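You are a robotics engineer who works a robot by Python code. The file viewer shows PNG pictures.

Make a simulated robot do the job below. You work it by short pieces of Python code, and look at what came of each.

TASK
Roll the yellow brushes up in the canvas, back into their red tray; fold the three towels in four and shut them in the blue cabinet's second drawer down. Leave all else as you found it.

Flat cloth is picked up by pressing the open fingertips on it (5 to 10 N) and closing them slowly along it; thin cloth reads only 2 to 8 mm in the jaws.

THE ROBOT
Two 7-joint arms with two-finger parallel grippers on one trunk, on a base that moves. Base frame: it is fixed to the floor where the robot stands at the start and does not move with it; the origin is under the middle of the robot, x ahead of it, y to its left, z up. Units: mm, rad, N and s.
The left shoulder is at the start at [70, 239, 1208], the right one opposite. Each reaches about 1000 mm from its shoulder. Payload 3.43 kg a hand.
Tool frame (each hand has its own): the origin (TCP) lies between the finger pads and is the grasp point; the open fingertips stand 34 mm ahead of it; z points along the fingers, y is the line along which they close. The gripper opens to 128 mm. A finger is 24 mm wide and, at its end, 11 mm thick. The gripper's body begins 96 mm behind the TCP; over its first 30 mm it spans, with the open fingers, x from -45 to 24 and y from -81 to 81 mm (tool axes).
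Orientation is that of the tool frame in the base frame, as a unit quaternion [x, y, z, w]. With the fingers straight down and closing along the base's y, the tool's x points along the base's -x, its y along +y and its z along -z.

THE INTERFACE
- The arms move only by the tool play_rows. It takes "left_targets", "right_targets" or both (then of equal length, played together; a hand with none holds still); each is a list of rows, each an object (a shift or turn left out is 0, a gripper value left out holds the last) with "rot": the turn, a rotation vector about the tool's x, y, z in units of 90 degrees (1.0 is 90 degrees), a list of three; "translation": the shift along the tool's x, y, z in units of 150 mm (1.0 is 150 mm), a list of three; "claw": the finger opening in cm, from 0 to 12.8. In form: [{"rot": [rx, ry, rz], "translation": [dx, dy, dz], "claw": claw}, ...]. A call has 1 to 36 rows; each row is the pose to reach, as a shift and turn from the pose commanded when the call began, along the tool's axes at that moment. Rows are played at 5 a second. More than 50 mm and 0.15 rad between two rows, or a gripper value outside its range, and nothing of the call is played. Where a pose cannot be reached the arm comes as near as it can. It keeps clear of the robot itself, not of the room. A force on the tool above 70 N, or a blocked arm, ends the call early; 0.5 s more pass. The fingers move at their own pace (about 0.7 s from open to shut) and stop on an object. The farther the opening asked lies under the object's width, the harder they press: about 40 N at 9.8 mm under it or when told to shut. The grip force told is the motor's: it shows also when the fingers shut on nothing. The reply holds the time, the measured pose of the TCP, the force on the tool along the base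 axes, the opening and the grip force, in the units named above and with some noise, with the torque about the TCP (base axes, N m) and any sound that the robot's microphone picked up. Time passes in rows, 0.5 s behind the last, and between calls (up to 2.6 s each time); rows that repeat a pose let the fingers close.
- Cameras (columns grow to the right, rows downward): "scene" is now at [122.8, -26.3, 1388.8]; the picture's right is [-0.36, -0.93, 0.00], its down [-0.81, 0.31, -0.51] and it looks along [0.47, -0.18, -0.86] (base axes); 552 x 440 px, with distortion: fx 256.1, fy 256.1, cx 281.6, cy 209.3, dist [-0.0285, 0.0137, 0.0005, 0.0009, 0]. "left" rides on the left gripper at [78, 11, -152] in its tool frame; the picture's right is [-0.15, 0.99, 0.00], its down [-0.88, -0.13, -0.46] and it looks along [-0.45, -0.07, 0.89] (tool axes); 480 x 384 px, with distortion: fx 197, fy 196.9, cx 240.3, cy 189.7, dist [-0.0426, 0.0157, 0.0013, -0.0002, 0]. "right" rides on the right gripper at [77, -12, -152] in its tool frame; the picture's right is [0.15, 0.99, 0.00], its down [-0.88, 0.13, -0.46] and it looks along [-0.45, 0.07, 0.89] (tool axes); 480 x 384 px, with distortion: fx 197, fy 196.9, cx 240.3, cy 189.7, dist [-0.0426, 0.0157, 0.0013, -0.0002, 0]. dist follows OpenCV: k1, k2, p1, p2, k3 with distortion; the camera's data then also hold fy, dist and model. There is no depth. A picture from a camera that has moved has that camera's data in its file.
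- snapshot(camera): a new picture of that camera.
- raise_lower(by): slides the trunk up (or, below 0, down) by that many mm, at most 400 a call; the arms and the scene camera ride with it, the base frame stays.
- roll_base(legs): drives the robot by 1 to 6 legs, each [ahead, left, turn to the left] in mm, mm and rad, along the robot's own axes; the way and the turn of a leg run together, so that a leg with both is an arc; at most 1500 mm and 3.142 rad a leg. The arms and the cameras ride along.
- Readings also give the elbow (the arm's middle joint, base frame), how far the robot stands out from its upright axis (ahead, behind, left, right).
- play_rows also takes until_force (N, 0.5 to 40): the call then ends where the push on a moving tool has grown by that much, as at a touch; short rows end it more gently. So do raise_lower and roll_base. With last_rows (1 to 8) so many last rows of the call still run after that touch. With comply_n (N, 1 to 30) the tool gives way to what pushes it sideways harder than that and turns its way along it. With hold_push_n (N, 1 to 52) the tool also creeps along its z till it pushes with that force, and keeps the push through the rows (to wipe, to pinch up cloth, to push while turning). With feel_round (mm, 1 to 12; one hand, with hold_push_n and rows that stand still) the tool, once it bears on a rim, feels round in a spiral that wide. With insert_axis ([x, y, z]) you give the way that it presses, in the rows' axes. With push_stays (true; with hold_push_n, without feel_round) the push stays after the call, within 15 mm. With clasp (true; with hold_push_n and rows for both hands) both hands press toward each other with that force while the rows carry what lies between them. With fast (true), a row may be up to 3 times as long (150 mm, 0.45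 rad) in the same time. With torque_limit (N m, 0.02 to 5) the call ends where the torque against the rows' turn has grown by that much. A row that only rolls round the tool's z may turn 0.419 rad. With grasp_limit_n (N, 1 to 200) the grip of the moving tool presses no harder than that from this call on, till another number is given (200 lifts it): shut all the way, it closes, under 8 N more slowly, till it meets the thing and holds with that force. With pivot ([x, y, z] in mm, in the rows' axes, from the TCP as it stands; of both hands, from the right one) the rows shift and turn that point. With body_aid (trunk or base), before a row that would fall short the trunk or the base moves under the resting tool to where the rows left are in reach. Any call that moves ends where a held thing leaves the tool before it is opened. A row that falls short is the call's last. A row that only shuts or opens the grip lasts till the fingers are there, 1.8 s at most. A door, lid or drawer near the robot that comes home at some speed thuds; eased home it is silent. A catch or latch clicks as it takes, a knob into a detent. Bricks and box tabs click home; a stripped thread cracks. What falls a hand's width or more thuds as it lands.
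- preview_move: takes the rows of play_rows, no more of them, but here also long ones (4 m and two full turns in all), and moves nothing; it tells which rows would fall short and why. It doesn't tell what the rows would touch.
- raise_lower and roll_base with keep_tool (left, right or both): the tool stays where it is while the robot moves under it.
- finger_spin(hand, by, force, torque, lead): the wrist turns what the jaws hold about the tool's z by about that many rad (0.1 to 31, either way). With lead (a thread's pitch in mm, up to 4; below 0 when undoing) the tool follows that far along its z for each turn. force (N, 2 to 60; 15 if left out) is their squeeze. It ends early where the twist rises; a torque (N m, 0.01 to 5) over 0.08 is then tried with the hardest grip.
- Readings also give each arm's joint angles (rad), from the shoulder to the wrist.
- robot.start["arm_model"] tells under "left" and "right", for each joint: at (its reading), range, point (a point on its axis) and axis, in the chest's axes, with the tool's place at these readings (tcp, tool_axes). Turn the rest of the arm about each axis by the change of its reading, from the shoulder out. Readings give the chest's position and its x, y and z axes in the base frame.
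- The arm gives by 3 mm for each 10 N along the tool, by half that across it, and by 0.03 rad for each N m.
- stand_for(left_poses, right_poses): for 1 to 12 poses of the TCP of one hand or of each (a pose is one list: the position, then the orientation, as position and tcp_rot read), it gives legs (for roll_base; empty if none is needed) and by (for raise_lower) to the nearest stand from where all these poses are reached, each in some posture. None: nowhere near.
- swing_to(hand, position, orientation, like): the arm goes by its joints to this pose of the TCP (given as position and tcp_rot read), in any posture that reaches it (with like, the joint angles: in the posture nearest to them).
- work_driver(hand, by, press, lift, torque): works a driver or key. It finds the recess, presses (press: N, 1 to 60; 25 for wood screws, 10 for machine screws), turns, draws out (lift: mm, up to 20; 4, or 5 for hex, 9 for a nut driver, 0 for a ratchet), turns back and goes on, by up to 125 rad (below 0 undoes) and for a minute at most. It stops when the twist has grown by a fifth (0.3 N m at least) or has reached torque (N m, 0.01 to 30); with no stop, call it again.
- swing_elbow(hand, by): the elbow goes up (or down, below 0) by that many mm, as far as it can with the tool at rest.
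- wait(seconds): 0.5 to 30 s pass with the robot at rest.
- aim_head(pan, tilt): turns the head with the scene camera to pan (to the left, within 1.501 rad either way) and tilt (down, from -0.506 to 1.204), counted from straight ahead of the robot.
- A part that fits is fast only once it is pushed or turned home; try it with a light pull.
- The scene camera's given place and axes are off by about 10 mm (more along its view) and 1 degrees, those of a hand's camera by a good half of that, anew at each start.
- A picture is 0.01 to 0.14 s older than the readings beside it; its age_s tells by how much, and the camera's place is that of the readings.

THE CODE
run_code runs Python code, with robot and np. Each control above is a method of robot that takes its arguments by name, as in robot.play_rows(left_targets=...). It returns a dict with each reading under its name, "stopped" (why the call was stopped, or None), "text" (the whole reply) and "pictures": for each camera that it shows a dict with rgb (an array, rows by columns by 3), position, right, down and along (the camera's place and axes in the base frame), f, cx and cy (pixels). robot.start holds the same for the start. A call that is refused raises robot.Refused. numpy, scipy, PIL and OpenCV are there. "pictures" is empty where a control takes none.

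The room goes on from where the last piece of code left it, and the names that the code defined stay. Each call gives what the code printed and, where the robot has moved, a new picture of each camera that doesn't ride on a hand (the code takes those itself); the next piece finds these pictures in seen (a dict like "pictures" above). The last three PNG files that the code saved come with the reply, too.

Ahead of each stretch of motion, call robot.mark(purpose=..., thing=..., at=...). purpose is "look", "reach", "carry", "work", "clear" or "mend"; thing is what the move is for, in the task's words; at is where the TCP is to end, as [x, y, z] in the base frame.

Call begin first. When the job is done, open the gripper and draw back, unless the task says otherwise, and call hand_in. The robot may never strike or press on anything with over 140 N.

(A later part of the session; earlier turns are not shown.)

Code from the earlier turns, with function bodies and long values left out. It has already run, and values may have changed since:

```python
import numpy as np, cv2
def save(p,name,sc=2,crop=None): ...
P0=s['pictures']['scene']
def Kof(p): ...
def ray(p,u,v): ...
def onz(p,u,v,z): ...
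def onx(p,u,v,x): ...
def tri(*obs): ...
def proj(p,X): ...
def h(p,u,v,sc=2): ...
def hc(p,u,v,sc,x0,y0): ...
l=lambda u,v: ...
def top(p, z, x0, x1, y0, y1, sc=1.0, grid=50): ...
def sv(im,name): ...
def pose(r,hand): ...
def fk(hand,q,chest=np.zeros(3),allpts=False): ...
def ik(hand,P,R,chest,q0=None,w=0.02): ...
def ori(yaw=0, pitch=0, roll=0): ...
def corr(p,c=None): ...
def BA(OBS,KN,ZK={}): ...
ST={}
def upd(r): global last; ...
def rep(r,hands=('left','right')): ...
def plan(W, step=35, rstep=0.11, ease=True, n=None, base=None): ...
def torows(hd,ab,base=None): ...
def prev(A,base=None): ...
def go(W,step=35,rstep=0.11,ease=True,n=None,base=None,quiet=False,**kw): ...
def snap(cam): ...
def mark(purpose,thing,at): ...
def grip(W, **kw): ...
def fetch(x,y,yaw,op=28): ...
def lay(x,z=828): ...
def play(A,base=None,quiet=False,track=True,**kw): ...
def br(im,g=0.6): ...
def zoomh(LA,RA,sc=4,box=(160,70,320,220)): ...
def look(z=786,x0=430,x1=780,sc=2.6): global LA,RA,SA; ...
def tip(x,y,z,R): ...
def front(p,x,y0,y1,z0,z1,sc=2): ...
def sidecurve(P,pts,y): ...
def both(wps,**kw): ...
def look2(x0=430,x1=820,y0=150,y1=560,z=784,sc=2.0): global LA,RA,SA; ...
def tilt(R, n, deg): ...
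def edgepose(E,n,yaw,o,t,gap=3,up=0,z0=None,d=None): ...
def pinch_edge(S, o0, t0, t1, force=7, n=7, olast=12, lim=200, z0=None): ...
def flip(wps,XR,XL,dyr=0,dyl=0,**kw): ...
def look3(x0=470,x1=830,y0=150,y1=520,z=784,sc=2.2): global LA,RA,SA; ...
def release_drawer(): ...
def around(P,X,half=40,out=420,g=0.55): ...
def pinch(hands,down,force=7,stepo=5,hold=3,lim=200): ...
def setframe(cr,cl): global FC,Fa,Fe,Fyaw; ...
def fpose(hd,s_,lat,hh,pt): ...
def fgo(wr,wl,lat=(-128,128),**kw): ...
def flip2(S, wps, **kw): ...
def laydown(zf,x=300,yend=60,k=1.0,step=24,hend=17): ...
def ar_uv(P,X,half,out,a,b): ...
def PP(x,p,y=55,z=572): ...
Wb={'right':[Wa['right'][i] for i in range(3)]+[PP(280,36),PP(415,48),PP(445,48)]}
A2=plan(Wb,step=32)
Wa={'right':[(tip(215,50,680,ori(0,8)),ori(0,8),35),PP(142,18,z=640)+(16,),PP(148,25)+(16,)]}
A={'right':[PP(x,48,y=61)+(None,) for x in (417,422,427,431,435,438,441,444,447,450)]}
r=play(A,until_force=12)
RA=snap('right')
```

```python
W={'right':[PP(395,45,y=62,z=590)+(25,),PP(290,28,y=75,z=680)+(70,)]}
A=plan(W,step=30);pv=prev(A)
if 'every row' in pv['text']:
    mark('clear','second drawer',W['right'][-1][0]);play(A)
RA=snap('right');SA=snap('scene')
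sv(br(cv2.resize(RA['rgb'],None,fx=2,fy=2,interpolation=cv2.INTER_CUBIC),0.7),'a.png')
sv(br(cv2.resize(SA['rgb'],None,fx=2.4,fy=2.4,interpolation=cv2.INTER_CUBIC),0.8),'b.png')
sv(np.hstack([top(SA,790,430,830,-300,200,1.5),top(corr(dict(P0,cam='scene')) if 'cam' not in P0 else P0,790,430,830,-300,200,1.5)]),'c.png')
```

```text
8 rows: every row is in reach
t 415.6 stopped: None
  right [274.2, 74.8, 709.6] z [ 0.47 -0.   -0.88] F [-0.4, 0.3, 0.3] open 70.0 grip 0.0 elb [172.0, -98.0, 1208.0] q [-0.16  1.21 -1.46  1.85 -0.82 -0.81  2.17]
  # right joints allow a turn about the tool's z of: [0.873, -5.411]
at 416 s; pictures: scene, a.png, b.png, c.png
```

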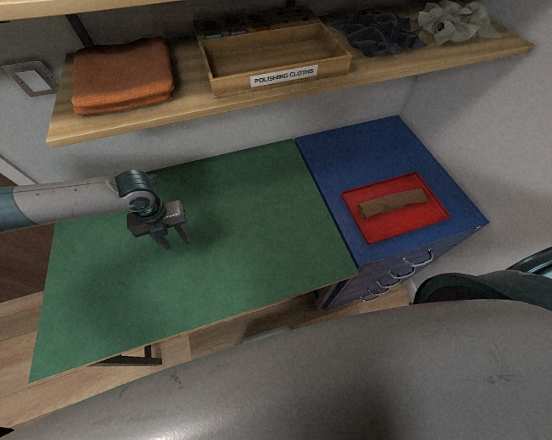

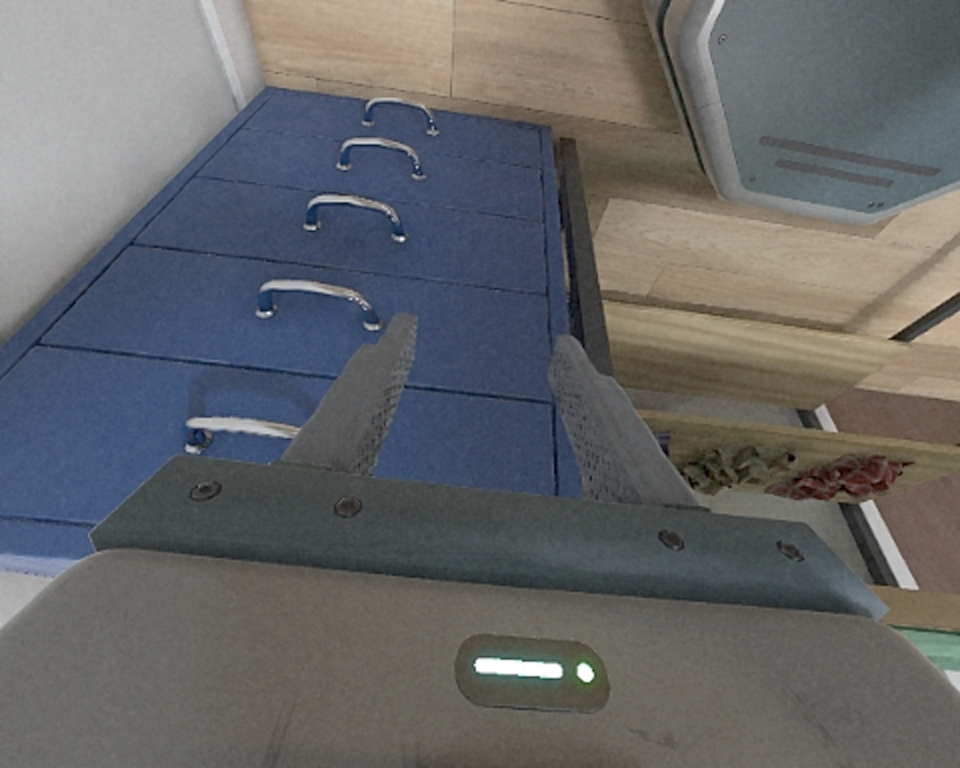

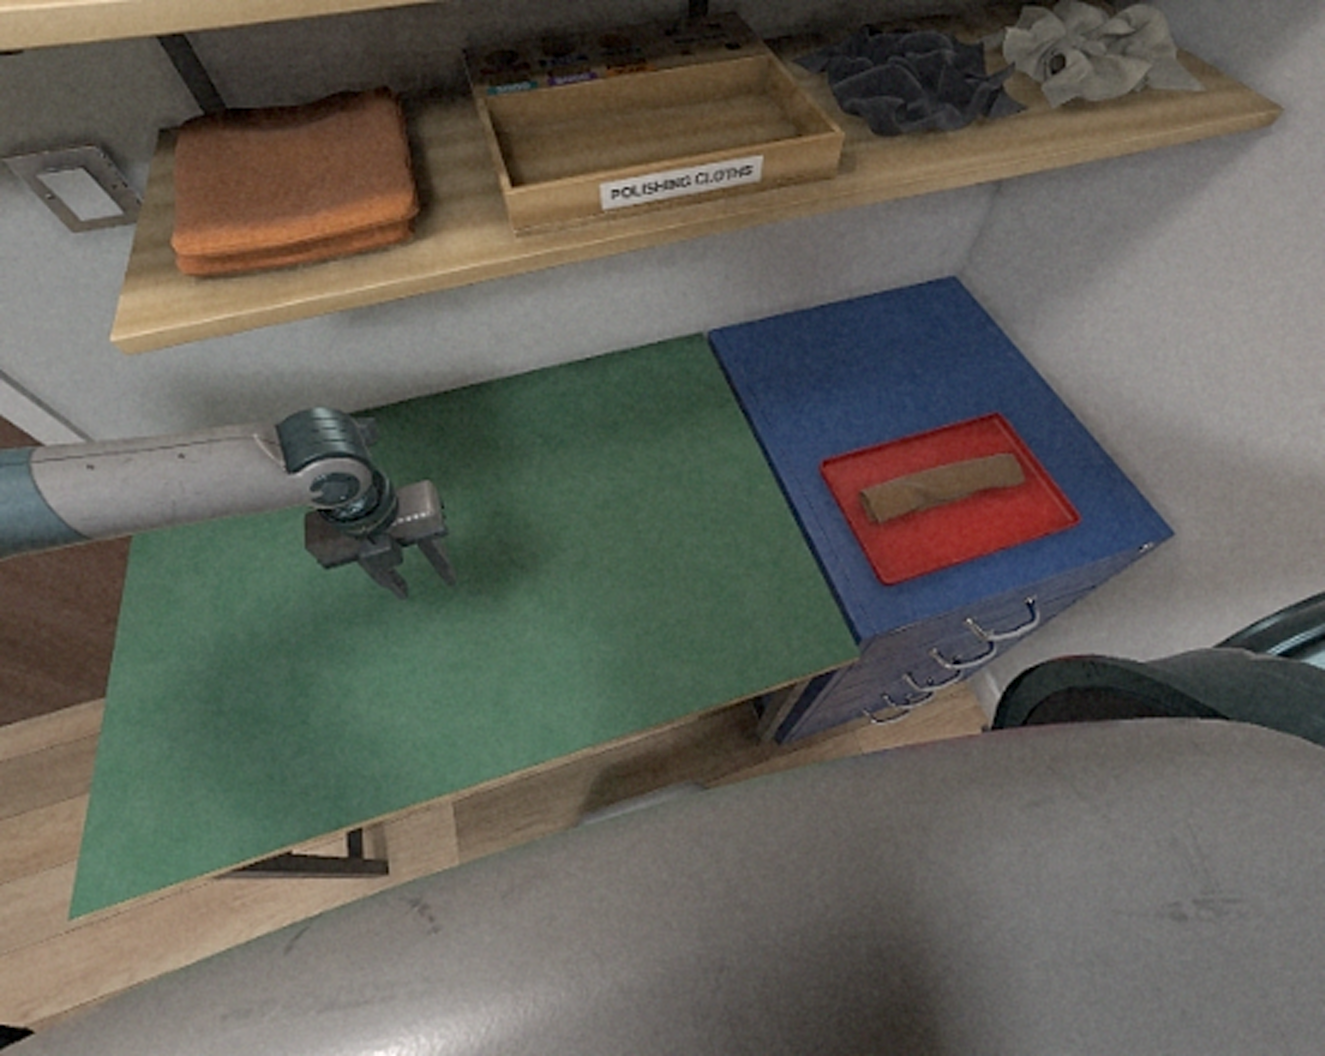

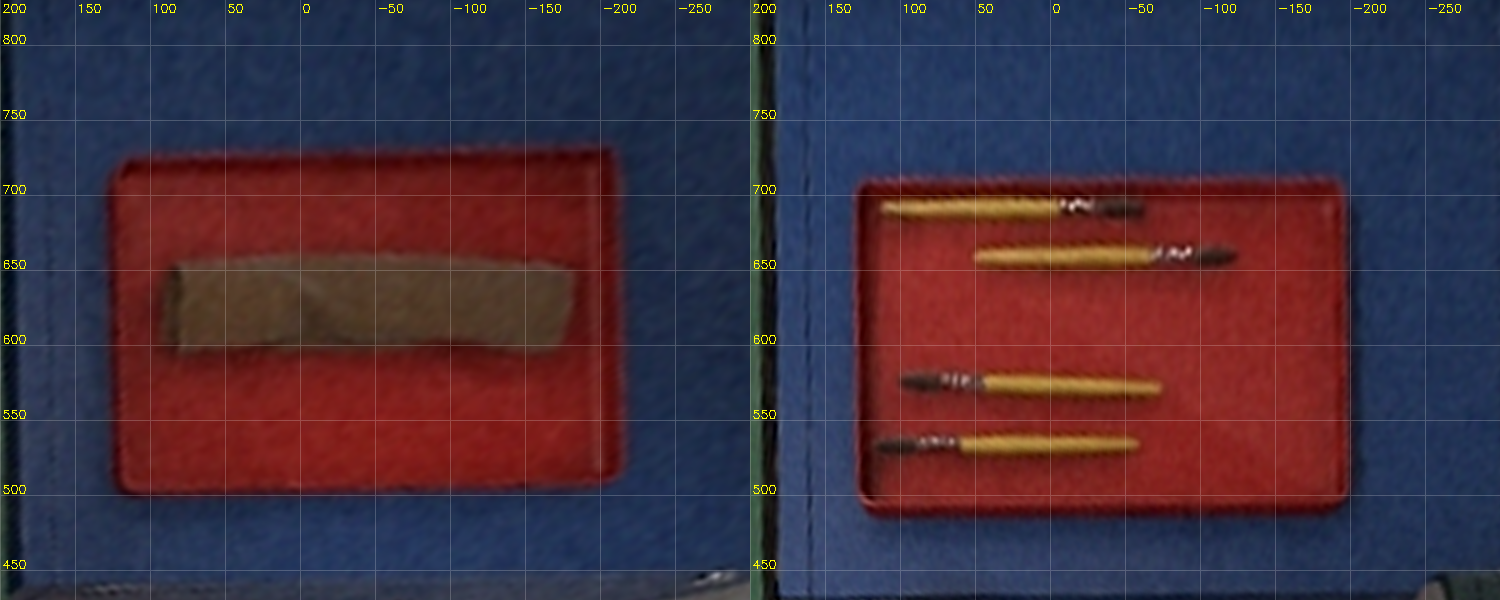

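Request:
hand_in()

```text
Handed in.
```

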